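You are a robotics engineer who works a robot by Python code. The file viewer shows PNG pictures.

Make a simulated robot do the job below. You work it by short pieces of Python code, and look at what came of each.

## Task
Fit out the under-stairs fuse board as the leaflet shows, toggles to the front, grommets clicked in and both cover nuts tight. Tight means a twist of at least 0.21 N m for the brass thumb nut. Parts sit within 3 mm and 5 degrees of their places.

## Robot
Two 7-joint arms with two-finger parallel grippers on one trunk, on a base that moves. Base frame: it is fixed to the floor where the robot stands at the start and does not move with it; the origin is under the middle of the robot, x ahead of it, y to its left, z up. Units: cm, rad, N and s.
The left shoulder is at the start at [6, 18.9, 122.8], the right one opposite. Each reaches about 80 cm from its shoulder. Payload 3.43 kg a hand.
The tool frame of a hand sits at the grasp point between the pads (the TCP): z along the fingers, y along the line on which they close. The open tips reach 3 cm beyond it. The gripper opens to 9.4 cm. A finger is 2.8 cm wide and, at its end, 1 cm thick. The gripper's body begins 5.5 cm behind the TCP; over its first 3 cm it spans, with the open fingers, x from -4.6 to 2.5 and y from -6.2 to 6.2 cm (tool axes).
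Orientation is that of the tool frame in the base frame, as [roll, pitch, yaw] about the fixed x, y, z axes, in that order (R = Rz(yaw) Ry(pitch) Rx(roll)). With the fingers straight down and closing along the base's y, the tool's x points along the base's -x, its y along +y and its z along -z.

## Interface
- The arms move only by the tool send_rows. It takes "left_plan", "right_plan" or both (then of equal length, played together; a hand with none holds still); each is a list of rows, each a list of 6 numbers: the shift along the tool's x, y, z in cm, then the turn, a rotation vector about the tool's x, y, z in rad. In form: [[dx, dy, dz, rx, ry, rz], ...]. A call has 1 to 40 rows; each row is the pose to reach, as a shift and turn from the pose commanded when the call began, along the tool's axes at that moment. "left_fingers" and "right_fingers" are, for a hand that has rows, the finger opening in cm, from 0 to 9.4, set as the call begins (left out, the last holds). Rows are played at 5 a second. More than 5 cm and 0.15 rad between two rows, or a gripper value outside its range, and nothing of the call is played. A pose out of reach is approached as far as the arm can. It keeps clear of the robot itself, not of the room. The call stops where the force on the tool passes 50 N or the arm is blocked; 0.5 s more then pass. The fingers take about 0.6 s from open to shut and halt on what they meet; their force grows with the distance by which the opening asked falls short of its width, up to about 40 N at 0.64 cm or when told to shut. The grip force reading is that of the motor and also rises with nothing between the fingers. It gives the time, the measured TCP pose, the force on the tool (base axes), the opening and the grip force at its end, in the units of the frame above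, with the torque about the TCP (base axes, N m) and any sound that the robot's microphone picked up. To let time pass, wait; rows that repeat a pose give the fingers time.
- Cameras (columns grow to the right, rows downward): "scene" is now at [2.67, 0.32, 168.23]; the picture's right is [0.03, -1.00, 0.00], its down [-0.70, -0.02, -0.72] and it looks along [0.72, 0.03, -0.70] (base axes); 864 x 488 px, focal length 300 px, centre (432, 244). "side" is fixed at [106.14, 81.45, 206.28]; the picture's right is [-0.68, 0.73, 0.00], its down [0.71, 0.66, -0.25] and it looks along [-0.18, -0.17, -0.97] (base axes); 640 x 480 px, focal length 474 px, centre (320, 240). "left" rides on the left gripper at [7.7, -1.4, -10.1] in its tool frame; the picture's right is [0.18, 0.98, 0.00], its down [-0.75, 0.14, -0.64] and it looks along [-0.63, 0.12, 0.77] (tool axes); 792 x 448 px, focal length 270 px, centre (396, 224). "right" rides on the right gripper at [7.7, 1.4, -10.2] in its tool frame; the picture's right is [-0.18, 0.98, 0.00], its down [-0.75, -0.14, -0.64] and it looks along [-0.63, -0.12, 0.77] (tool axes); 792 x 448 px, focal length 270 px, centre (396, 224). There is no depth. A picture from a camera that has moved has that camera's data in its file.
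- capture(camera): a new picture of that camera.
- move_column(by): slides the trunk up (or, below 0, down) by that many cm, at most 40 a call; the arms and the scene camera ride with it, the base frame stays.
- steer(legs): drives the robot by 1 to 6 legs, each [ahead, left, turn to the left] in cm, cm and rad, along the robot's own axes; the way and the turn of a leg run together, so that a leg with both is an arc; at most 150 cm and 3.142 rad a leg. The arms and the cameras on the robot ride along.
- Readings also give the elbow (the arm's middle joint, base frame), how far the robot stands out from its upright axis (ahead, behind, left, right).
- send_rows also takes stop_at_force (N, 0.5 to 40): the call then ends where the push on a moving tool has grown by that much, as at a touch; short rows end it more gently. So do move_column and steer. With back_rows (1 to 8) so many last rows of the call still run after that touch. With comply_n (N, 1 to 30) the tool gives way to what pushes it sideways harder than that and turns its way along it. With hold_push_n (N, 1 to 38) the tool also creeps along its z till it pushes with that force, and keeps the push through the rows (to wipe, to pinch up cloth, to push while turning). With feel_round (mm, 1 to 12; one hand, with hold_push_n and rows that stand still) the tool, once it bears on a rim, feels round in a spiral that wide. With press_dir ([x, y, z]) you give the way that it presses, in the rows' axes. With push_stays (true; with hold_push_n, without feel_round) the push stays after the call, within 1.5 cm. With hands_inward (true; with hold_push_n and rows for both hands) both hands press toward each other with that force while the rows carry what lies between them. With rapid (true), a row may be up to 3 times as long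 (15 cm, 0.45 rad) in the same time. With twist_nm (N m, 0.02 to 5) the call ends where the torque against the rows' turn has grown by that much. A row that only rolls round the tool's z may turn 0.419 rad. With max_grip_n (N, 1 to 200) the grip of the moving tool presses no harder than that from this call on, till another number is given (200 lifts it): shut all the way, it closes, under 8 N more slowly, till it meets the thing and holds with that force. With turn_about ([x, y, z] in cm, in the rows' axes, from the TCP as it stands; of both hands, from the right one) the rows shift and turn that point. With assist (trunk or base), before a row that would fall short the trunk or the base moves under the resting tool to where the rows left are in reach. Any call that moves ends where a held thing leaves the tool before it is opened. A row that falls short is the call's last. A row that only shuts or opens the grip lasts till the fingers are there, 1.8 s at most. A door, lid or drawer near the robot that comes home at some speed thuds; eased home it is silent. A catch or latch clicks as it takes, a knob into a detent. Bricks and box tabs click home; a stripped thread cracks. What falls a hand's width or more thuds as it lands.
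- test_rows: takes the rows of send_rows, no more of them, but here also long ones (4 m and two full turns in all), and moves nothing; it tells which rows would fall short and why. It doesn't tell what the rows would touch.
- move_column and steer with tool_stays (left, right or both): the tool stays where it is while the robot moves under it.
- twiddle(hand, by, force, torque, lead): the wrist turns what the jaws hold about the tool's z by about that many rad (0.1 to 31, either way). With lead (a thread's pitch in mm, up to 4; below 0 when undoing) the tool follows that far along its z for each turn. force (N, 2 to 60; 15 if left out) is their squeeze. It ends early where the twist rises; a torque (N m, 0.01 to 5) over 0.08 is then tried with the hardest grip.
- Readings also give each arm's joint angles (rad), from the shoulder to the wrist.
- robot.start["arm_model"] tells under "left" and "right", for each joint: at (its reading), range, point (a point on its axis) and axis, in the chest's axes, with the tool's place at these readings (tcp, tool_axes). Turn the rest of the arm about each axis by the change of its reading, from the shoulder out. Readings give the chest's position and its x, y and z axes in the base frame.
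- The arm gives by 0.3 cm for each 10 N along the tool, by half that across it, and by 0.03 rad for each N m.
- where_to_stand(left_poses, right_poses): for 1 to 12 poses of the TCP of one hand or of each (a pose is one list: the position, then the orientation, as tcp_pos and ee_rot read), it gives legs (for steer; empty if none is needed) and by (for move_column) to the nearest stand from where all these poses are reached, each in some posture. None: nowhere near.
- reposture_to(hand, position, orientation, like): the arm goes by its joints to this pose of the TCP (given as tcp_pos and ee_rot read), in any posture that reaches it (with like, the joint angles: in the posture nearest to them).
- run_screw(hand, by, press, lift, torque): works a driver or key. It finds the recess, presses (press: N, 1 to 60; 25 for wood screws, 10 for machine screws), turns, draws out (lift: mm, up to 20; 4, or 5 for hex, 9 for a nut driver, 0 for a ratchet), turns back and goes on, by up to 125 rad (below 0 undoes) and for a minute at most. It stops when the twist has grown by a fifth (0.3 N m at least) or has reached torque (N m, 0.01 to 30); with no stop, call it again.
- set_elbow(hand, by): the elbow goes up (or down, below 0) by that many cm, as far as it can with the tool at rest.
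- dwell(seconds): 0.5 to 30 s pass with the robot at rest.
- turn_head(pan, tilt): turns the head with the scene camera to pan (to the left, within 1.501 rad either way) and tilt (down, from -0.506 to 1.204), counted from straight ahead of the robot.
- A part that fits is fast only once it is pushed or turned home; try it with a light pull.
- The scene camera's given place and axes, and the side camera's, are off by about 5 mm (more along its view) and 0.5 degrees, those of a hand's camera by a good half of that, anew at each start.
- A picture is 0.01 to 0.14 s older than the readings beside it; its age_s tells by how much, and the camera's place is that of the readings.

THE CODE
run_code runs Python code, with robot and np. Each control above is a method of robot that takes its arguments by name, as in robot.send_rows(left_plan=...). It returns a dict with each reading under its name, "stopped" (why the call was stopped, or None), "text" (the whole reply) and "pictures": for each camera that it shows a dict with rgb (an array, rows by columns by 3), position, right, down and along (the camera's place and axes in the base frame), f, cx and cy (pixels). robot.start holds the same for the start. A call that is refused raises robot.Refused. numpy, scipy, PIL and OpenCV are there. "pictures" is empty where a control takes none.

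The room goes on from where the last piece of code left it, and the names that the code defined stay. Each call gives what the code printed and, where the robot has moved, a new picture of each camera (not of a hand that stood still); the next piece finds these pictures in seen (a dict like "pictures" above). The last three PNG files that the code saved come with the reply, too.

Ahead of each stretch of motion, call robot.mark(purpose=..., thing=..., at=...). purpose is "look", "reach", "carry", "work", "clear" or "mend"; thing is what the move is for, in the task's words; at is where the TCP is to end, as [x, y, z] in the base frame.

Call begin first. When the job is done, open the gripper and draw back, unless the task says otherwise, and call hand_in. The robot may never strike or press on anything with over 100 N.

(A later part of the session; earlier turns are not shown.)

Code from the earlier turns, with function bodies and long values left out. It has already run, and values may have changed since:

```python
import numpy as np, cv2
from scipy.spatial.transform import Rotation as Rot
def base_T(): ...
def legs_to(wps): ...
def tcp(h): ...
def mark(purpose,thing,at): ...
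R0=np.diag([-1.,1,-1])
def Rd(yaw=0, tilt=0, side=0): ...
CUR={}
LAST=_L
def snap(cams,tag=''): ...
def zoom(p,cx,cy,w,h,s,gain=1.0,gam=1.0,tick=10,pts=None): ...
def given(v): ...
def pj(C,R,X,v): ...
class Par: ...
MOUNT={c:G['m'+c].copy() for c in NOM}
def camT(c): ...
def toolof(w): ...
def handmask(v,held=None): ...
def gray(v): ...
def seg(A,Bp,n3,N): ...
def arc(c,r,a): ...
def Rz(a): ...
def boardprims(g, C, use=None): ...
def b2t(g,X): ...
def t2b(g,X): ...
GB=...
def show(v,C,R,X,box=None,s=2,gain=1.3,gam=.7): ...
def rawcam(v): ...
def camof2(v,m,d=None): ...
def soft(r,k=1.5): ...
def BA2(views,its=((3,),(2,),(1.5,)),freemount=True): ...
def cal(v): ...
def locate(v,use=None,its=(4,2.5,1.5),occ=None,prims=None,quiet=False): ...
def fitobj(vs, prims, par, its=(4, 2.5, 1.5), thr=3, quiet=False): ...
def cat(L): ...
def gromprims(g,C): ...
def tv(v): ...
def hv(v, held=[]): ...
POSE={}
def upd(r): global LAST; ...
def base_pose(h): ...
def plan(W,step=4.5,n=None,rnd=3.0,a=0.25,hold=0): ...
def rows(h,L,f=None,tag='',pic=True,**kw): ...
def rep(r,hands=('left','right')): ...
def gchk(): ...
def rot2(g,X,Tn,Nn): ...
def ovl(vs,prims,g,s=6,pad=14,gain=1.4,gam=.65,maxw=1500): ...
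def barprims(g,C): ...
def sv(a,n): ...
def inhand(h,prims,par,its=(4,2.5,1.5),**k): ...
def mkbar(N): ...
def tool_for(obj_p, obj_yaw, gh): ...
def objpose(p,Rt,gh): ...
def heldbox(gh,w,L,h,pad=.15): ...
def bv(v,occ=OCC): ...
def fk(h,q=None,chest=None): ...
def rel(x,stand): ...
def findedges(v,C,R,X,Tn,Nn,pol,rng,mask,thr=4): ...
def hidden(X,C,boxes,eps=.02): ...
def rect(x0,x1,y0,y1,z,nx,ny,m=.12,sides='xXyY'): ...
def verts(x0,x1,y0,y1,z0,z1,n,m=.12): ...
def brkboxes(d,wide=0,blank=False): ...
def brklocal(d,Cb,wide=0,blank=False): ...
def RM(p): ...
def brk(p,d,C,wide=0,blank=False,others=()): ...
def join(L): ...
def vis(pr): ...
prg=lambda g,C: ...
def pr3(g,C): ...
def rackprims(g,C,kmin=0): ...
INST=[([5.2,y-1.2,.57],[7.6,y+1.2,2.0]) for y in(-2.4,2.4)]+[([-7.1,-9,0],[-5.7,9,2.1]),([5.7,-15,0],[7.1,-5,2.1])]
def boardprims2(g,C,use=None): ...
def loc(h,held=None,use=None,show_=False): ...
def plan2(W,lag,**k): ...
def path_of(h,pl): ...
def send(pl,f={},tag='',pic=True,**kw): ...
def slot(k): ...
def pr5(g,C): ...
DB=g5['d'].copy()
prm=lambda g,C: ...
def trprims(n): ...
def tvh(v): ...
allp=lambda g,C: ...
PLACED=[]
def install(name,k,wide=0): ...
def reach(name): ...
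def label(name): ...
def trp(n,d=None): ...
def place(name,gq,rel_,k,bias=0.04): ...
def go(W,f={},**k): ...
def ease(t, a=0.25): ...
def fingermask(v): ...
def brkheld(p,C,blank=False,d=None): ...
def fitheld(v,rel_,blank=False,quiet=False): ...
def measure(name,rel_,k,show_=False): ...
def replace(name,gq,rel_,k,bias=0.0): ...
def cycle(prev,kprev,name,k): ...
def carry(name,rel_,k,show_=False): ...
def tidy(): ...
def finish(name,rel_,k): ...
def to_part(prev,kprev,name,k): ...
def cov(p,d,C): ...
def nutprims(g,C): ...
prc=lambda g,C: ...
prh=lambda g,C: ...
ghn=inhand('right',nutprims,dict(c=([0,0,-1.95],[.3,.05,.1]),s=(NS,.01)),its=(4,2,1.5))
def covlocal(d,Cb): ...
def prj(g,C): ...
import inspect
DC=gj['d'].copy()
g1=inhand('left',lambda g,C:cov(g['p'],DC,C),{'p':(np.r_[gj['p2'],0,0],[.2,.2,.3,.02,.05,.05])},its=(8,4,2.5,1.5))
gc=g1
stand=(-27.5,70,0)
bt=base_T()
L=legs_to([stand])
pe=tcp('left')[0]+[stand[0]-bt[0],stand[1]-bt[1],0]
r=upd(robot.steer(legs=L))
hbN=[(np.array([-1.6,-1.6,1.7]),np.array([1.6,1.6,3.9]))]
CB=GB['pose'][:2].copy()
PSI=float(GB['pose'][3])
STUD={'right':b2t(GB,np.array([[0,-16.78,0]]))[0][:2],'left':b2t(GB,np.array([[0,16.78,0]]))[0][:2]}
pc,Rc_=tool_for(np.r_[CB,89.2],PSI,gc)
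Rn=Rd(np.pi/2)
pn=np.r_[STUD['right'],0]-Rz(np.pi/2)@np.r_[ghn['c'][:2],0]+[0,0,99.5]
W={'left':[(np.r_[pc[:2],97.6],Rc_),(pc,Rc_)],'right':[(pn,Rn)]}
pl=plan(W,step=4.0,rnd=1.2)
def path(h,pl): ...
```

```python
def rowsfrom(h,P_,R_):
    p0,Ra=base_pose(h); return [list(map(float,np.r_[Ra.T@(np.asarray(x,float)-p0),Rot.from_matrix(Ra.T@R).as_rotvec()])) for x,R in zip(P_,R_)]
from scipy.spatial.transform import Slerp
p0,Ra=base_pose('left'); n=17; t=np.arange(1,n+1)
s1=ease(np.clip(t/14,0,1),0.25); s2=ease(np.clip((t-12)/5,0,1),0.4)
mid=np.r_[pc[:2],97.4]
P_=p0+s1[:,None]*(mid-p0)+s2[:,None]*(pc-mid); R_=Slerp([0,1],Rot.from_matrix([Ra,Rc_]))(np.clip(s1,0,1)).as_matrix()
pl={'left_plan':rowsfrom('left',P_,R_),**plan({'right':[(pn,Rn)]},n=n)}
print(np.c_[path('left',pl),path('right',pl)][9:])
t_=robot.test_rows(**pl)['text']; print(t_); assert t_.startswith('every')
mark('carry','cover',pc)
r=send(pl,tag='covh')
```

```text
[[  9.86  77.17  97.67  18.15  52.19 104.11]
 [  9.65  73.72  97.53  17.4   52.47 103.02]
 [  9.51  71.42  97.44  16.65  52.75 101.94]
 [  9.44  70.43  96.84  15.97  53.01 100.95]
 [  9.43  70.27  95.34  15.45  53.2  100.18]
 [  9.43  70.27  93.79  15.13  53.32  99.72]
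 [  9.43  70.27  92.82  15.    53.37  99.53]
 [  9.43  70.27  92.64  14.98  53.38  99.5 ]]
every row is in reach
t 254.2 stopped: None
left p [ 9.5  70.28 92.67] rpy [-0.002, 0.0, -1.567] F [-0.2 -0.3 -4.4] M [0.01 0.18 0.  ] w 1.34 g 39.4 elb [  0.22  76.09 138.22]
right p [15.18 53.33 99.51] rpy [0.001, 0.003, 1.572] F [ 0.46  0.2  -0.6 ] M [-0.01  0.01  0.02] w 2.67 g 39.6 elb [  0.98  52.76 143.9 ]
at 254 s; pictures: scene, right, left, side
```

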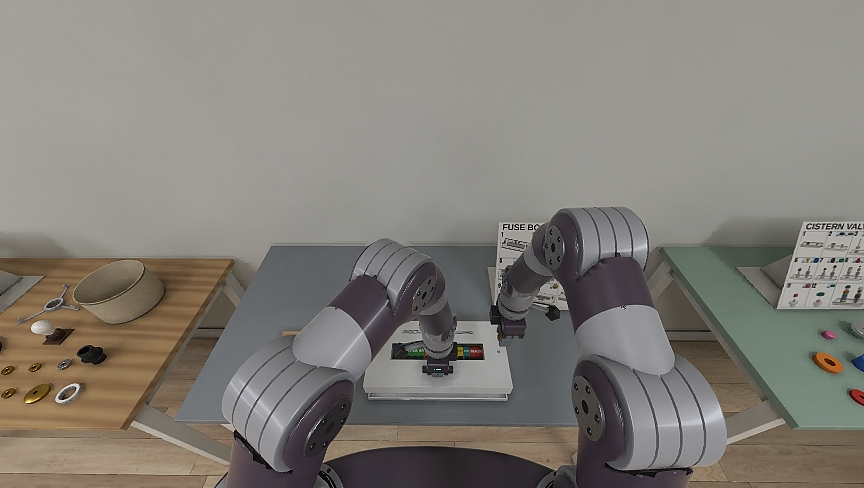

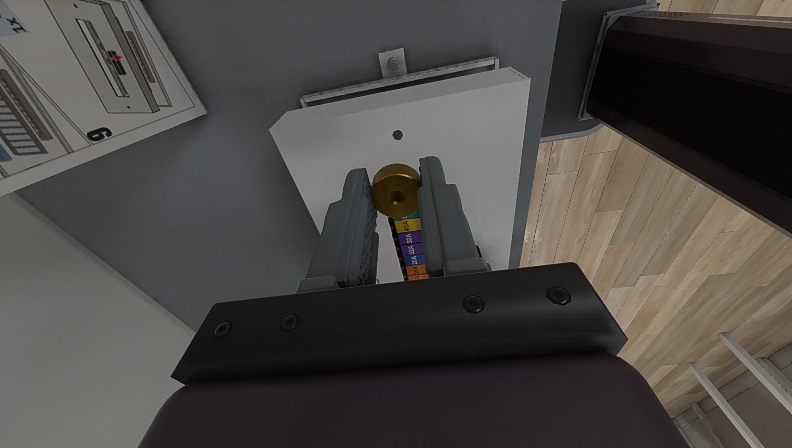

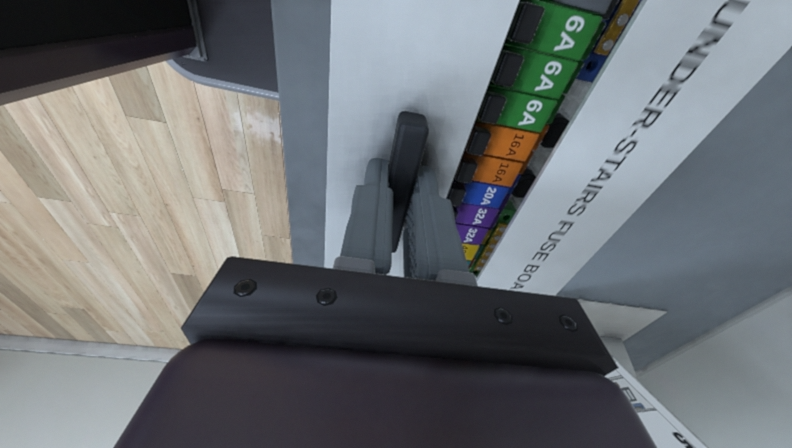

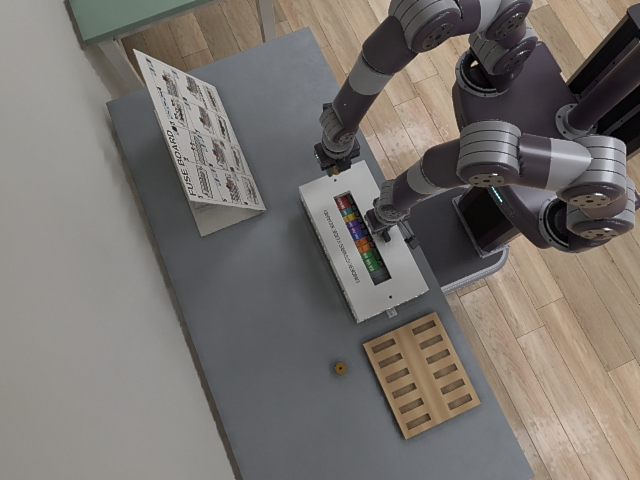

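```python
print(DB); print(PLACED); print(np.round(np.array(INST),2).reshape(-1,6))
import types
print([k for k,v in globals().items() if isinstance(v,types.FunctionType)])
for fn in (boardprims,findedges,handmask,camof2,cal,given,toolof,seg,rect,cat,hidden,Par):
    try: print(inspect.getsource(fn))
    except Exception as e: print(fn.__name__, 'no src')
sv(zoom(CUR['right'],400,130,290,200,5,1.4,.8),'a.png'); sv(zoom(CUR['left'],550,145,220,290,4,1.3,.8),'b.png')
```

```text
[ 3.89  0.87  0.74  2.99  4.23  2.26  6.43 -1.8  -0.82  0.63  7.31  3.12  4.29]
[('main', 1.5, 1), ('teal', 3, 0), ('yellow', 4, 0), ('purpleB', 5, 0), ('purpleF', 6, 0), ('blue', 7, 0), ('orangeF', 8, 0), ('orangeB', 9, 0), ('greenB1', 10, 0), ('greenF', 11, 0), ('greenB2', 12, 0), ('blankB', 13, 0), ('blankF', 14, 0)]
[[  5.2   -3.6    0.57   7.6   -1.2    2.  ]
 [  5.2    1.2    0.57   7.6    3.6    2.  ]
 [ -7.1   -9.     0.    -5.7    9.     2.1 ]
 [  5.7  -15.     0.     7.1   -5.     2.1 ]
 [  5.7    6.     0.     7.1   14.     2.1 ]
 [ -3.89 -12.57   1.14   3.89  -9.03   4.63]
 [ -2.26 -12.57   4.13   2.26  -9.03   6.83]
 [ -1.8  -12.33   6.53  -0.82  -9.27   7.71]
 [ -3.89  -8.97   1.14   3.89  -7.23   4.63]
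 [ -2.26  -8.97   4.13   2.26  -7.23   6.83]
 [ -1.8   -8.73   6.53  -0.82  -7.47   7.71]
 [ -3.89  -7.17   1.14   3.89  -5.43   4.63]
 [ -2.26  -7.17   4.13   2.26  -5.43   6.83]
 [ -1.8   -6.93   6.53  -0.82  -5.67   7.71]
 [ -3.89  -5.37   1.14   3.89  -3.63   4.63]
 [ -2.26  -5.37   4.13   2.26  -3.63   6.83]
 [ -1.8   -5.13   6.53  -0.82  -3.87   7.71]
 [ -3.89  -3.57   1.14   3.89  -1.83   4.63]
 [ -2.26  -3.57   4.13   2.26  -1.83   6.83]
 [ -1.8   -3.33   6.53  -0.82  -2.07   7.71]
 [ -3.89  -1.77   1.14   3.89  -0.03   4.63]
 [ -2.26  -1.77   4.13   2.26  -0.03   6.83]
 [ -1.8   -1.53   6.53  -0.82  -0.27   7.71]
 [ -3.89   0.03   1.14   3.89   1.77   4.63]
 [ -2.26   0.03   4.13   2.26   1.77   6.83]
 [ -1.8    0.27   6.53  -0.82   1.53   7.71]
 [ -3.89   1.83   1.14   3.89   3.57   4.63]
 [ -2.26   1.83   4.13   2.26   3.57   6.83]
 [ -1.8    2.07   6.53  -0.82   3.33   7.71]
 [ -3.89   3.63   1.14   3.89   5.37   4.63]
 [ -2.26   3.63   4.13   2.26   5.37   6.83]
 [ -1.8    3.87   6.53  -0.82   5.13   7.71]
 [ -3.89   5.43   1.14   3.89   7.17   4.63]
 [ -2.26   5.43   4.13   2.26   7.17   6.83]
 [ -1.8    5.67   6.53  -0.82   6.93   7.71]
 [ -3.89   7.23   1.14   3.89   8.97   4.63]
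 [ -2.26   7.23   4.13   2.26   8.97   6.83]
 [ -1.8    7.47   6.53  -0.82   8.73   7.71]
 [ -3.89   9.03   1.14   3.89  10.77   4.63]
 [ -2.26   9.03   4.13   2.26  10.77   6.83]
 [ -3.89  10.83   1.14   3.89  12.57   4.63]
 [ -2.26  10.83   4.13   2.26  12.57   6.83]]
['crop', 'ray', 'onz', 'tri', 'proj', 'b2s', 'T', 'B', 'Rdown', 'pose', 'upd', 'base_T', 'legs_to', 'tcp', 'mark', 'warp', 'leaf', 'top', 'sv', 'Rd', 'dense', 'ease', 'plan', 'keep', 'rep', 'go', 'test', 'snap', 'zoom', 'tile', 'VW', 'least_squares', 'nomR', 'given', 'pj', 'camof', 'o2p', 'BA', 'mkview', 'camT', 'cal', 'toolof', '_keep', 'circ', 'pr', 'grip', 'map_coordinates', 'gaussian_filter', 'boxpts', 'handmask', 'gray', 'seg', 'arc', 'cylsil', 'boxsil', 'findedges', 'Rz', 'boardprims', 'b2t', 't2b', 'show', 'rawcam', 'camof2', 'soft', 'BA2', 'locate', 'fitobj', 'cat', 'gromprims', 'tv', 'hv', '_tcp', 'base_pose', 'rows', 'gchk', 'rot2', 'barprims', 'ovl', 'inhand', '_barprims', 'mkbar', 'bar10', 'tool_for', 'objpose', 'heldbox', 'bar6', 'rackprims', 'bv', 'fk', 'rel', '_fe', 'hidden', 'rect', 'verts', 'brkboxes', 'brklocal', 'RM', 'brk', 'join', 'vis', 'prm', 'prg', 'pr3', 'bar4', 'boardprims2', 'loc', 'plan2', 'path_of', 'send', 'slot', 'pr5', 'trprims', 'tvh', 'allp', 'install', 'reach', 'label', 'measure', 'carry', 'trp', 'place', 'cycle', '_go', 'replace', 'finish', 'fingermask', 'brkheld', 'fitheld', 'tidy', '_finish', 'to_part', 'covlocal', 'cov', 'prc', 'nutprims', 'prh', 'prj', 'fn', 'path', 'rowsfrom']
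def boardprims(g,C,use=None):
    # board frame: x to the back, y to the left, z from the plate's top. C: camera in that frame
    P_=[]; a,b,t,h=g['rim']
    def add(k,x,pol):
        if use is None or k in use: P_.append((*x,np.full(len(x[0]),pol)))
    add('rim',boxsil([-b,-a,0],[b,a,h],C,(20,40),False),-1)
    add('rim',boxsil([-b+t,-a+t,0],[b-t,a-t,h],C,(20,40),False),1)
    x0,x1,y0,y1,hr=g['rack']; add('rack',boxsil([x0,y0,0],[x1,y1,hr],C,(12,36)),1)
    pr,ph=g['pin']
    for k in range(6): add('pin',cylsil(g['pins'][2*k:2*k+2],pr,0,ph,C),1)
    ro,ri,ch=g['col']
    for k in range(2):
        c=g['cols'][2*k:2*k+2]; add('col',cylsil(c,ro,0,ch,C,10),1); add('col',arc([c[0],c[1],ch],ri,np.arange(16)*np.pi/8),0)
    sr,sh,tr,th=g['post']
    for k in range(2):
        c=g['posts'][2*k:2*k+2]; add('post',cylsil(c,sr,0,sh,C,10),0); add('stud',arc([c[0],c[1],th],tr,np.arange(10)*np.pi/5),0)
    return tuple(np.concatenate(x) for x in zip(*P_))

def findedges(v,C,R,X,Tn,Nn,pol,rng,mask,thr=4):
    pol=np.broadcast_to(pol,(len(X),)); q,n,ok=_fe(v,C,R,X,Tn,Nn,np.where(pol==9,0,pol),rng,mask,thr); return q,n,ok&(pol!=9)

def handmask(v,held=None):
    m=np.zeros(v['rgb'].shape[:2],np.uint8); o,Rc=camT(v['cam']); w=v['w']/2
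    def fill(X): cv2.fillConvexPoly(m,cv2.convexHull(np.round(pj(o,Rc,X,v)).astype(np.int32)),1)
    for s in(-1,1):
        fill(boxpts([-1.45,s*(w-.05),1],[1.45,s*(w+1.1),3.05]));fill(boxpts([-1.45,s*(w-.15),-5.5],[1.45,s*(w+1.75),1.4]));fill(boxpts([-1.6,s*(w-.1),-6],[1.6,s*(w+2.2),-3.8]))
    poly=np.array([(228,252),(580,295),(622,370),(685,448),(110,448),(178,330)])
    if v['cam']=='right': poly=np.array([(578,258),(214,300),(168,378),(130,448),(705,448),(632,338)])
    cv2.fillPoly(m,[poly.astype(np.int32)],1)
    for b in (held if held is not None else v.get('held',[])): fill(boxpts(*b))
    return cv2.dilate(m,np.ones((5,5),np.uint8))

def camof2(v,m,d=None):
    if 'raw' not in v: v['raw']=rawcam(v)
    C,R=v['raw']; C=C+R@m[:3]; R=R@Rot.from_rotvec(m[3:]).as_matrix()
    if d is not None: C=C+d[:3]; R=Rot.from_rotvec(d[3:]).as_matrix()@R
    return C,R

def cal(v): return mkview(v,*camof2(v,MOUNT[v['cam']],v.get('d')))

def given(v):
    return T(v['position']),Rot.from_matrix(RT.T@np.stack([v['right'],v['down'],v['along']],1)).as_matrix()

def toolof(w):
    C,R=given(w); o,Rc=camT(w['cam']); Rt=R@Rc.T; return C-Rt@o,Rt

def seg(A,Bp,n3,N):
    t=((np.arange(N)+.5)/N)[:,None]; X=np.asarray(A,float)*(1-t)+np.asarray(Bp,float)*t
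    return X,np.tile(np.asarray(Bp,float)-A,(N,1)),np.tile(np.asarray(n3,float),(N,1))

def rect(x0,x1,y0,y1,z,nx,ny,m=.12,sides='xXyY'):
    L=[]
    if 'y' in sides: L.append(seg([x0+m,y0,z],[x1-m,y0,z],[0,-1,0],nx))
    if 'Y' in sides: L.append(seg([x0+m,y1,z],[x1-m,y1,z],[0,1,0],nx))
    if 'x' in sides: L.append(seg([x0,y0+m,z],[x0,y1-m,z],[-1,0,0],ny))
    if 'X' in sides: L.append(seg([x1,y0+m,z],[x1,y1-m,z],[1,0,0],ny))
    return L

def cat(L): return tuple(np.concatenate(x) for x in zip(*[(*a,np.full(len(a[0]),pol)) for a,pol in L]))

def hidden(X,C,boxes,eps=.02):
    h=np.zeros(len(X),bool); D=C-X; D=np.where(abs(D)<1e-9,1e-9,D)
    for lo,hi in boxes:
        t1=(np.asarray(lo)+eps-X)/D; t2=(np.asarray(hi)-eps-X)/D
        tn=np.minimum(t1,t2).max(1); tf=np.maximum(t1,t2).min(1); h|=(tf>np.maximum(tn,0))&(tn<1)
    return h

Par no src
at 254 s; pictures: a.png, b.png
```

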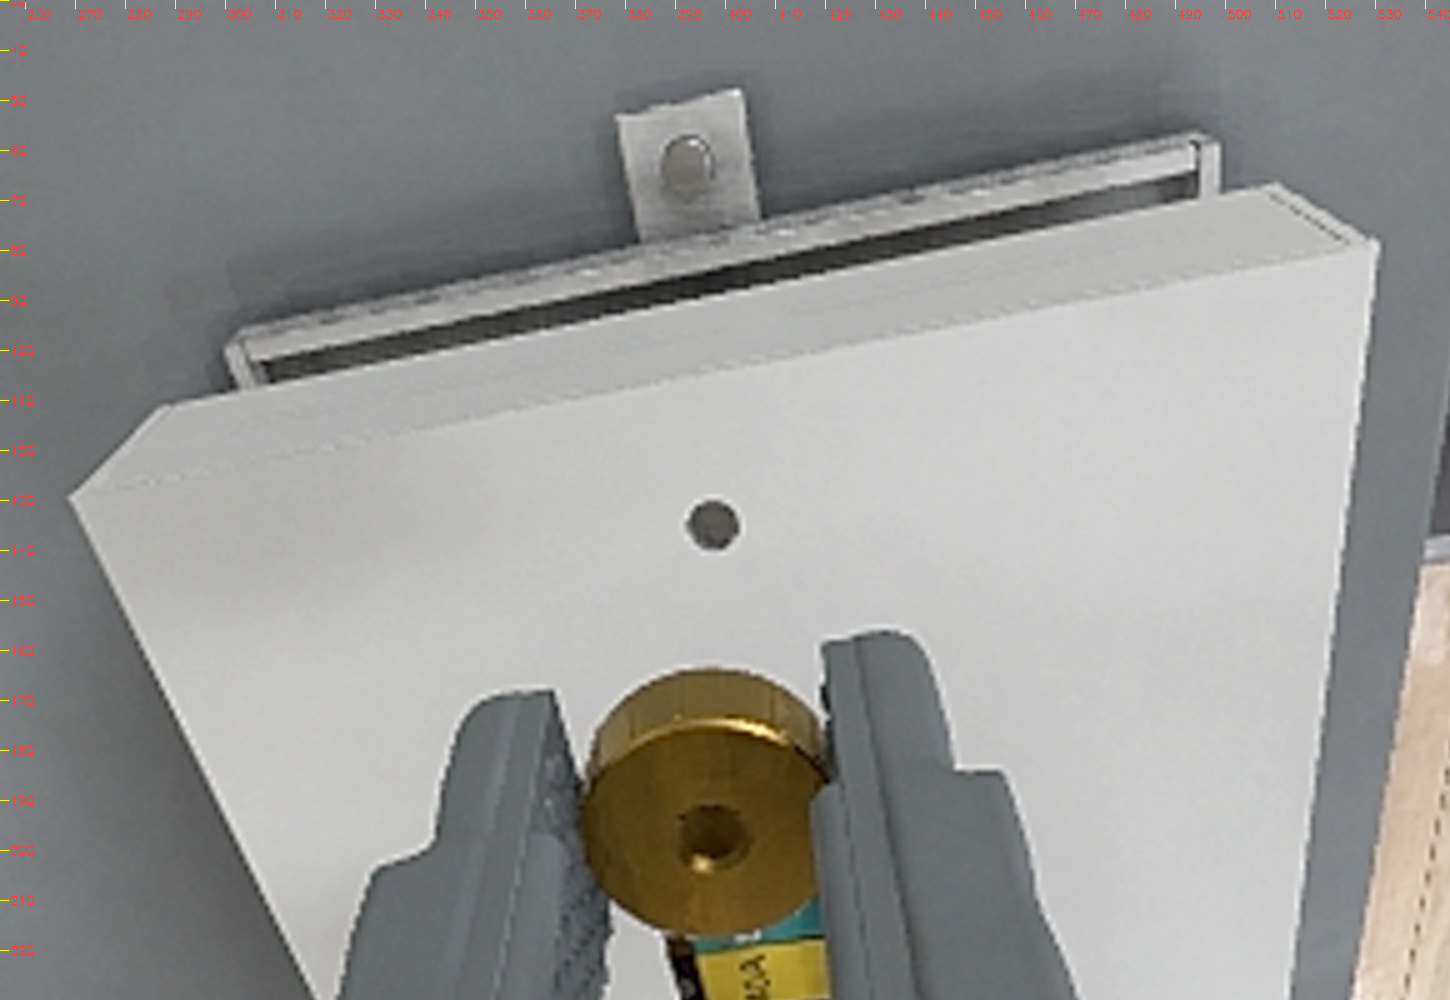

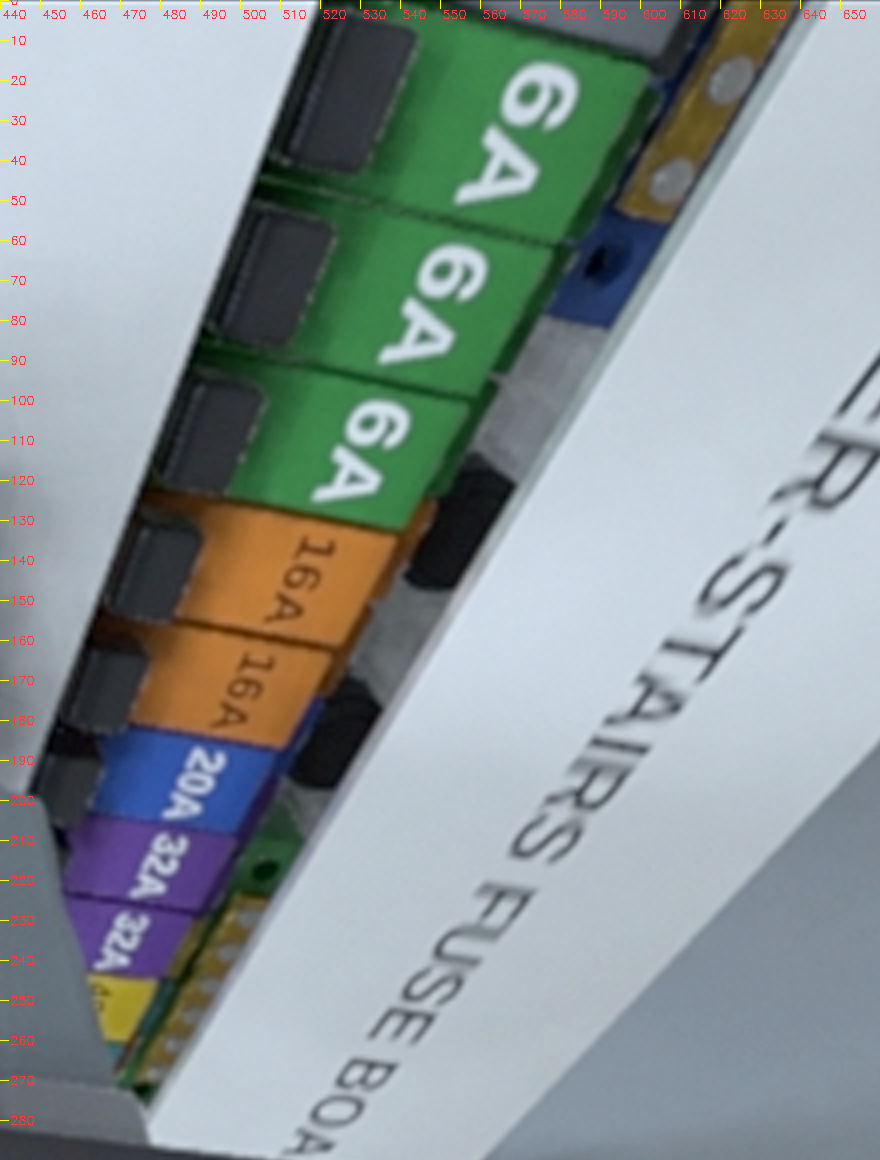

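```python
def noseprims(Cb):
    L=[]; zt=6.83
    for k in range(1,14): L.append((seg([-.4,-12.6+1.8*k,zt],[2.1,-12.6+1.8*k,zt],[0,1,0],6),0)) if k in (2,3,4,6,7,9,12) else None
    L.append((seg([2.26,-12.4,zt],[2.26,12.4,zt],[1,0,0],56),0))
    for k in range(2,12):
        y=-12.6+1.8*k+.9; L.append((seg([-.82,y-.45,7.71],[-.82,y+.45,7.71],[1,0,0],4),0))
    return cat(L)
def covboxes(pb):   # cover as occluders in the board frame (yaw ignored)
    x,y,z=pb; a,b,h,wx,wy=DC[:5]
    bx=[([-b,-a,-.22],[-wx,a,0]),([wx,-a,-.22],[b,a,0]),([-b,-a,-.22],[b,-wy,0]),([-b,wy,-.22],[b,a,0]),
        ([-b,-a,-h],[-b+.3,a,0]),([b-.3,-a,-h],[b,a,0]),([-b,-a,-h],[b,-a+.3,0]),([-b,a-.3,-h],[b,a,0])]
    return [(np.array(l)+pb,np.array(u)+pb) for l,u in bx]
def covfit(hands=('left','right'),held=True,p0=None,its=(4,2.5,1.5),showit=True,sc=(.12,.003)):
    vs={h:CUR[h] for h in hands}; P=Par()
    for h in hands: P.add(h,np.zeros(6),[sc[0]]*3+[sc[1]]*3)
    if held: P.add('c',gc['p'],[.04,.03,.04,.003,.003,.003])
    else: P.add('c',p0,[.3,.3,.3,.01,.01,.01])
    P.add('d',DC,[.03,.03,.05,.03,.05,.02,.03,.02,.02,.02,.02])
    g={k:np.array(P.x)[i] for k,i in P.i.items()}; Q=Rz(PSI).T
    cam=lambda h,g:camof2(vs[h],MOUNT[h],g[h])
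    def cpose(g):
        if not held: return g['c']
        C,R=cam('left',g); o,Rc=camT('left'); Rt=R@Rc.T; p=C-Rt@o; H=Rt@R0
        e=Rot.from_matrix(H@RM(g['c'])).as_euler('xyz'); return np.r_[p+H@g['c'][:3],e[2],e[0],e[1]]
    def prims(h,g):
        C,R=cam(h,g); cp=cpose(g); Cb=t2b(GB,C)
        X,Tn,Nn,pol=join([boardprims2(GB,Cb,'bars'),noseprims(Cb)])
        pol=np.where(hidden(X,Cb,covboxes(t2b(GB,cp[:3])),-.08)|hidden(X,Cb,INST,.03),9,pol)
        return join([(b2t(GB,X),Tn@Q,Nn@Q,pol),cov(cp,g['d'],C)]),len(X)
    masks={h:handmask(vs[h],hbN if vs[h]['w']>2 and vs[h]['w']<3 else []) for h in hands}
    for rng in its:
        cor={}
        for h in hands:
            (X,Tn,Nn,pol),nb=prims(h,g); q,n,ok=findedges(vs[h],*cam(h,g),X,Tn,Nn,pol,rng,masks[h],3); cor[h]=(q[ok],n[ok],ok,nb)
        rs=lambda g:[((pj(*cam(h,g),prims(h,g)[0][0][cor[h][2]],vs[h])-cor[h][0])*cor[h][1]).sum(1) for h in hands]
        g=P.solve(lambda g:[soft(x/.4)*.6 for x in rs(g)],max_nfev=12)
    cp=cpose(g); print('n',{h:(int(cor[h][2][:cor[h][3]].sum()),int(cor[h][2][cor[h][3]:].sum())) for h in hands},'med',[round(float(np.median(abs(x))),2) for x in rs(g)])
    for k in g: print('  ',k,np.round(g[k],3).tolist())
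    print('cover in board frame',np.round(t2b(GB,cp[:3]),3).tolist(),'dyaw',round(cp[3]-PSI,4),'roll,pitch',np.round(cp[4:],4).tolist(),'z',round(cp[2],3))
    out={'cp':cp,'g':g}
    for h in hands:
        C,R=cam(h,g); o,Rc=camT(h); Rt=R@Rc.T; out[h]=(C-Rt@o,Rt); print(h,'tool',np.round(out[h][0],3).tolist(),np.round(Rot.from_matrix(Rt@R0).as_euler('xyz'),4).tolist(),'read',tcp(h)[0])
        if showit:
            X=prims(h,g)[0][0][cor[h][2]]; q=pj(C,R,X,vs[h]); lo,hi=q.min(0)-10,q.max(0)+10; s=min(5,1500/(hi-lo)[0],1100/(hi-lo)[1])
            sv(zoom(vs[h],*(lo+hi)/2,int((hi-lo)[0]),int((hi-lo)[1]),s,1.3,.8,tick=20,pts=q),'a.png' if h=='right' else 'b.png')
    return out
cf=covfit()
```

```text
n {'left': (101, 63), 'right': (76, 69)} med [0.15, 0.15]
   left [0.021, 0.07, -0.11, -0.0, 0.002, 0.0]
   right [0.05, 0.007, -0.061, 0.001, -0.001, 0.001]
   c [0.062, 5.486, -3.437, 1.57, -0.001, -0.0]
   d [18.961, 9.509, 4.205, 2.383, 12.689, 16.781, 0.368, -6.153, -4.826, 3.913, 1.84]
cover in board frame [0.166, 0.01, 8.484] dyaw 0.0003 roll,pitch [-0.0004, 0.0037] z 89.045
left tool [9.61, 70.267, 92.503] [-0.0038, 0.0003, -1.5657] read [ 9.5  70.28 92.67]
right tool [15.194, 53.349, 99.439] [0.0008, 0.0014, 1.5732] read [15.18 53.33 99.51]
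at 254 s; pictures: b.png, a.png
```

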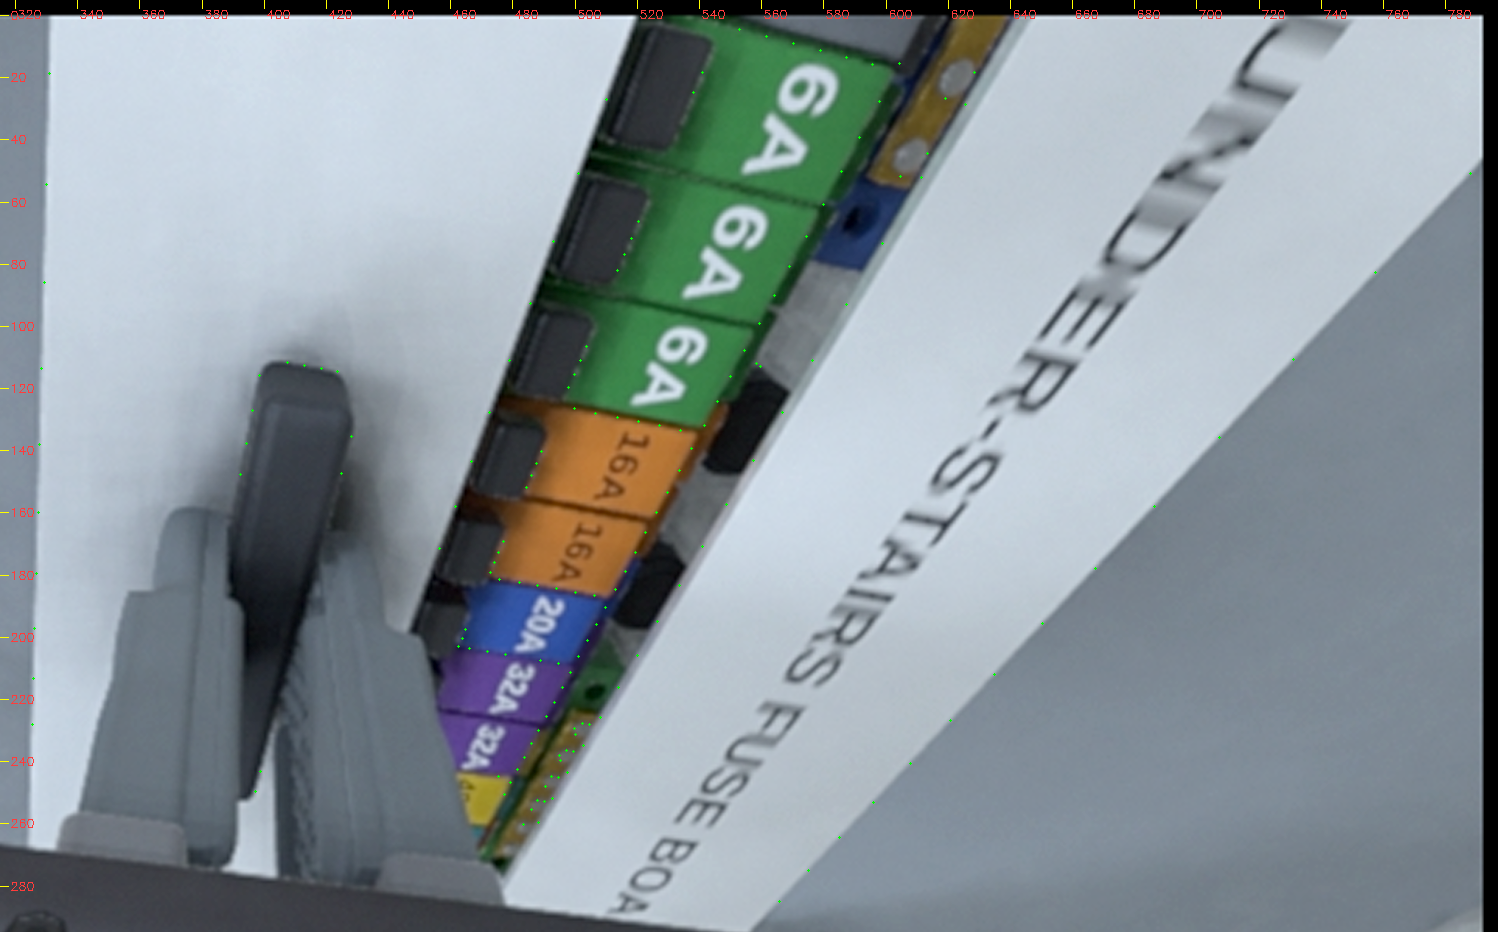

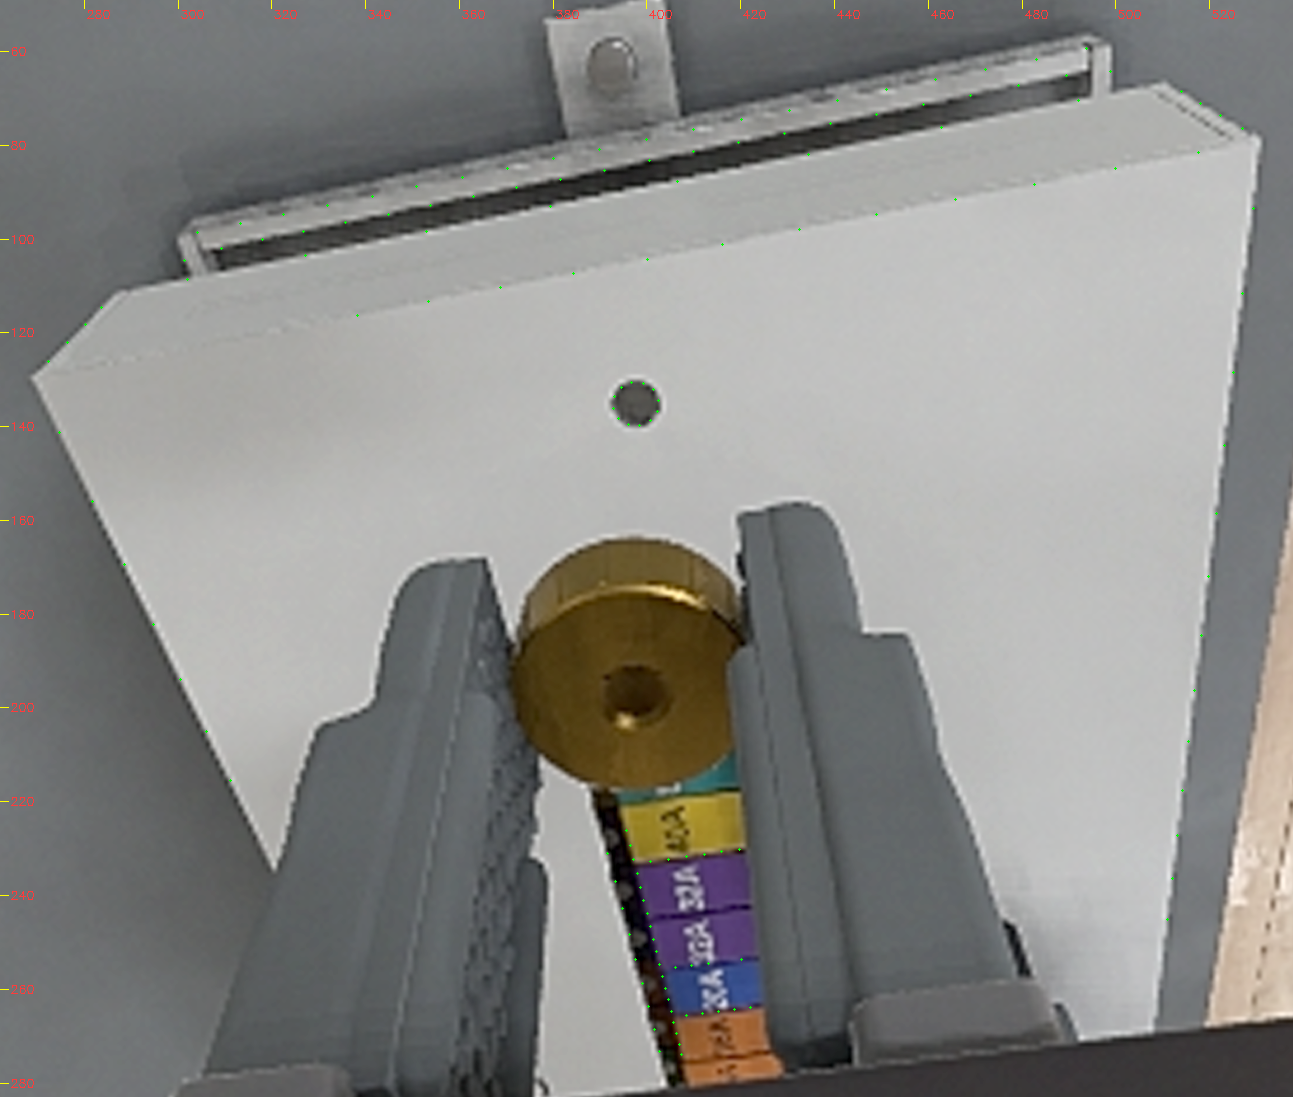

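```python
POSE['left']=cf['left']; p0,Ra=cf['left']; cp=cf['cp']
Rt=Rot.from_rotvec([0,-0.003,0]).as_matrix()@Ra
# TCP that puts the cover's middle over the board's middle (0.85 of the measured offset)
off=(Rt@R0)@cf['g']['c'][:3]
tgt=np.r_[CB+0.15*(cp[:2]-CB),0]-off; print(tgt,p0)
zs=[88.65,88.2,87.85,87.6,87.4,87.2,87.0,86.8,86.5,86.2,85.95,85.75,85.6,85.45,85.3,85.2]
mark('carry','cover',tgt+[0,0,85.6])
r=rows('left',[(tgt+[0,0,z],Rt) for z in zs],stop_at_force=6,tag='covd'); snap(['right'],'covd')
cf=covfit()
```

```text
[ 9.46 70.26  3.44] [ 9.61 70.27 92.5 ]
t 258.0 stopped: stopped in row 16 (left hand): the force on the tool changed by as much as was asked; the commanded pose now lies on the row's line, as far along as the tool got
left p [ 9.37 70.2  89.  ] rpy [0.003, 0.002, -1.568] F [ 0.11 -0.5  -4.3 ] M [-0.01  0.2  -0.07] w 1.34 g 39.9 elb [  1.3   75.38 135.46]
n {'left': (65, 52), 'right': (39, 74)} med [0.13, 0.2]
   left [0.034, 0.073, -0.097, -0.001, -0.001, 0.002]
   right [0.105, -0.022, -0.072, -0.001, -0.002, 0.001]
   c [0.076, 5.5, -3.405, 1.569, -0.0, -0.002]
   d [18.968, 9.517, 4.193, 2.42, 12.689, 16.785, 0.37, -6.16, -4.831, 3.918, 1.839]
cover in board frame [0.079, -0.089, 5.038] dyaw -0.0006 roll,pitch [-0.0009, -0.0061] z 85.6
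left tool [9.484, 70.183, 88.983] [0.0039, -0.0004, -1.5659] read [ 9.37 70.2  89.  ]
right tool [15.253, 53.28, 99.408] [0.0005, 0.0034, 1.5735] read [15.19 53.31 99.51]
at 258 s; pictures: scene, left, side, b.png, a.png
```

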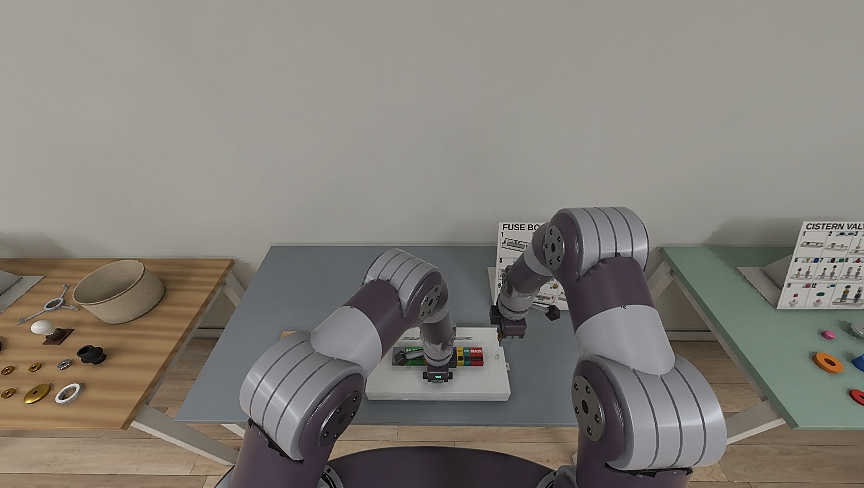

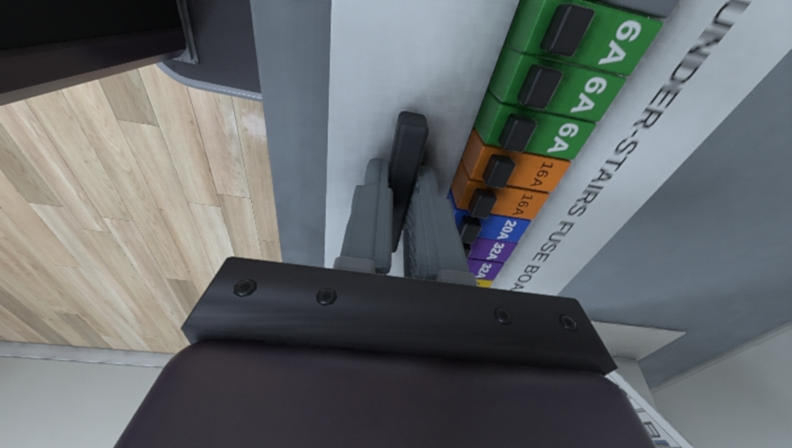

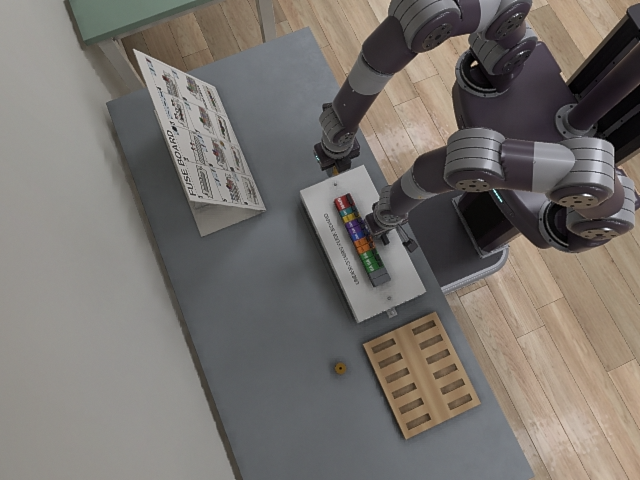

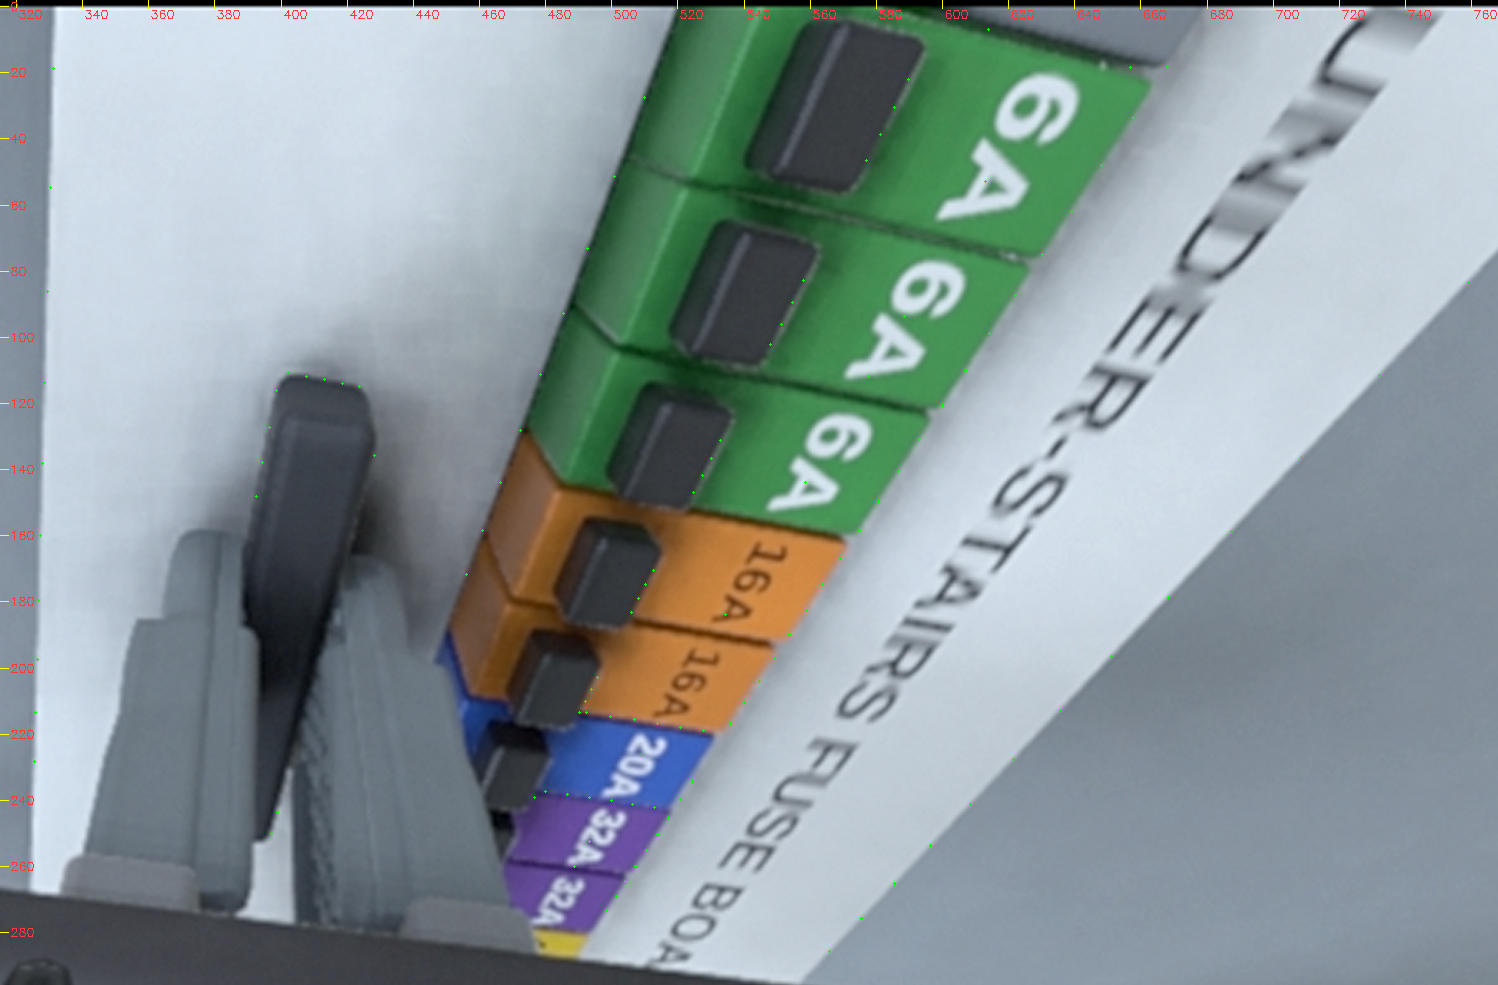

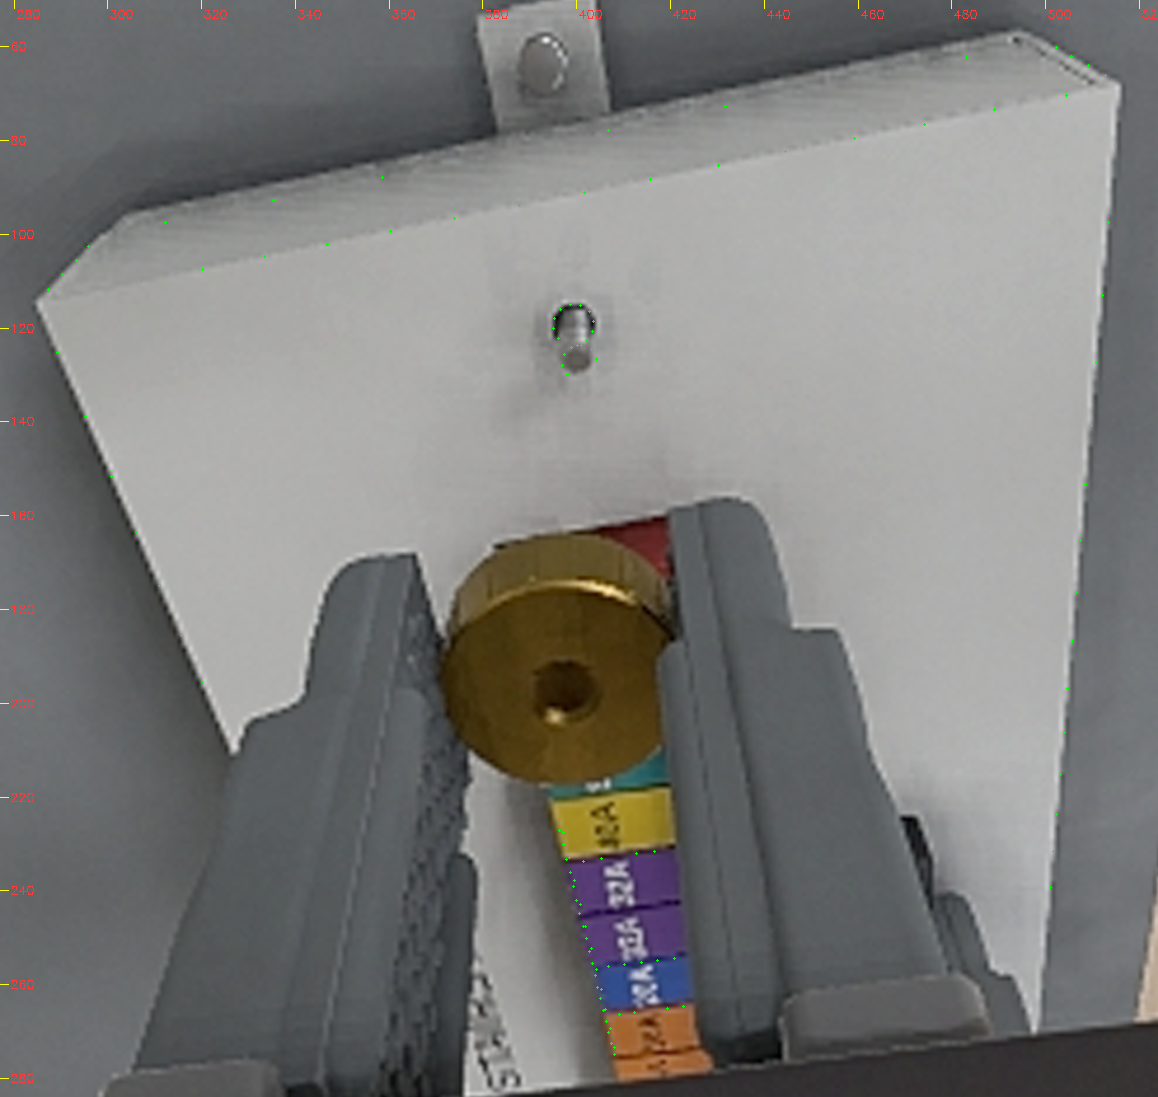

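```python
print(LAST["left joints allow a turn about the tool's z of"],LAST["right joints allow a turn about the tool's z of"])
ghn2=inhand('right',nutprims,{'c':(ghn['c'],.1),'s':(ghn['s'],.02)})
sv(zoom(CUR['right'],400,122,40,36,24,1.3,1.0),'c.png')
POSE['right']=cf['right']; POSE['left']=cf['left']
N2=np.array([33.08,97.89])
pn=np.r_[STUD['right'],91.7]-Rz(np.pi/2)@np.r_[ghn2['c'][:2],0]
pL=cf['left'][0]
WL=[(pL+[0,0,5.5],None),(np.r_[N2,94.5],Rd(0)),(np.r_[N2,91.0],Rd(0))]
pl=plan2({'left':WL,'right':[(pn,Rd(np.pi/2))]},{'left':1,'right':3},step=3.4,rnd=2.5)
print(np.c_[path('left',pl),path('right',pl)]); print(np.round(np.diff(np.array(pl['left_plan'])[:,5]),3))
print(robot.test_rows(**pl)['text'])
```

```text
[1.92, -4.014] [4.538, -1.396]
fit n [25] med [0.21]
   c [0.051, 0.016, -1.948] +- [0.049, 0.016, 0.074]
   s [1.377, 1.087, 0.321, 1.0, 0.4] +- [0.012, 0.019, 0.011, 0.02, 0.02]
[[ 9.48 70.18 88.98 15.25 53.28 99.41]
 [ 9.48 70.18 89.38 15.25 53.28 99.41]
 [ 9.48 70.18 90.59 15.25 53.28 99.41]
 [ 9.5  70.2  92.56 15.2  53.3  97.74]
 [10.02 70.81 94.23 15.11 53.34 95.17]
 [11.44 72.48 94.48 15.03 53.38 92.63]
 [12.98 74.28 94.49 14.99 53.39 91.7 ]
 [14.51 76.09 94.49 14.99 53.39 91.7 ]
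 [16.05 77.9  94.49 14.99 53.39 91.7 ]
 [17.59 79.71 94.49 14.99 53.39 91.7 ]
 [19.13 81.51 94.49 14.99 53.39 91.7 ]
 [20.67 83.32 94.49 14.99 53.39 91.7 ]
 [22.21 85.13 94.49 14.99 53.39 91.7 ]
 [23.75 86.93 94.49 14.99 53.39 91.7 ]
 [25.29 88.74 94.49 14.99 53.39 91.7 ]
 [26.83 90.55 94.5  14.99 53.39 91.7 ]
 [28.37 92.36 94.5  14.99 53.39 91.7 ]
 [29.9  94.15 94.5  14.99 53.39 91.7 ]
 [31.33 95.83 94.5  14.99 53.39 91.7 ]
 [32.53 97.25 94.45 14.99 53.39 91.7 ]
 [33.04 97.84 93.47 14.99 53.39 91.7 ]
 [33.08 97.89 92.14 14.99 53.39 91.7 ]
 [33.08 97.89 91.35 14.99 53.39 91.7 ]
 [33.08 97.89 91.05 14.99 53.39 91.7 ]
 [33.08 97.89 91.   14.99 53.39 91.7 ]]
[ 0.    0.    0.   -0.03 -0.1  -0.1  -0.1  -0.1  -0.1  -0.1  -0.1  -0.1  -0.1  -0.1  -0.1  -0.1  -0.1  -0.1  -0.08 -0.04  0.    0.    0.    0.  ]
every row is in reach
at 258 s; pictures: scene, side, c.png
```

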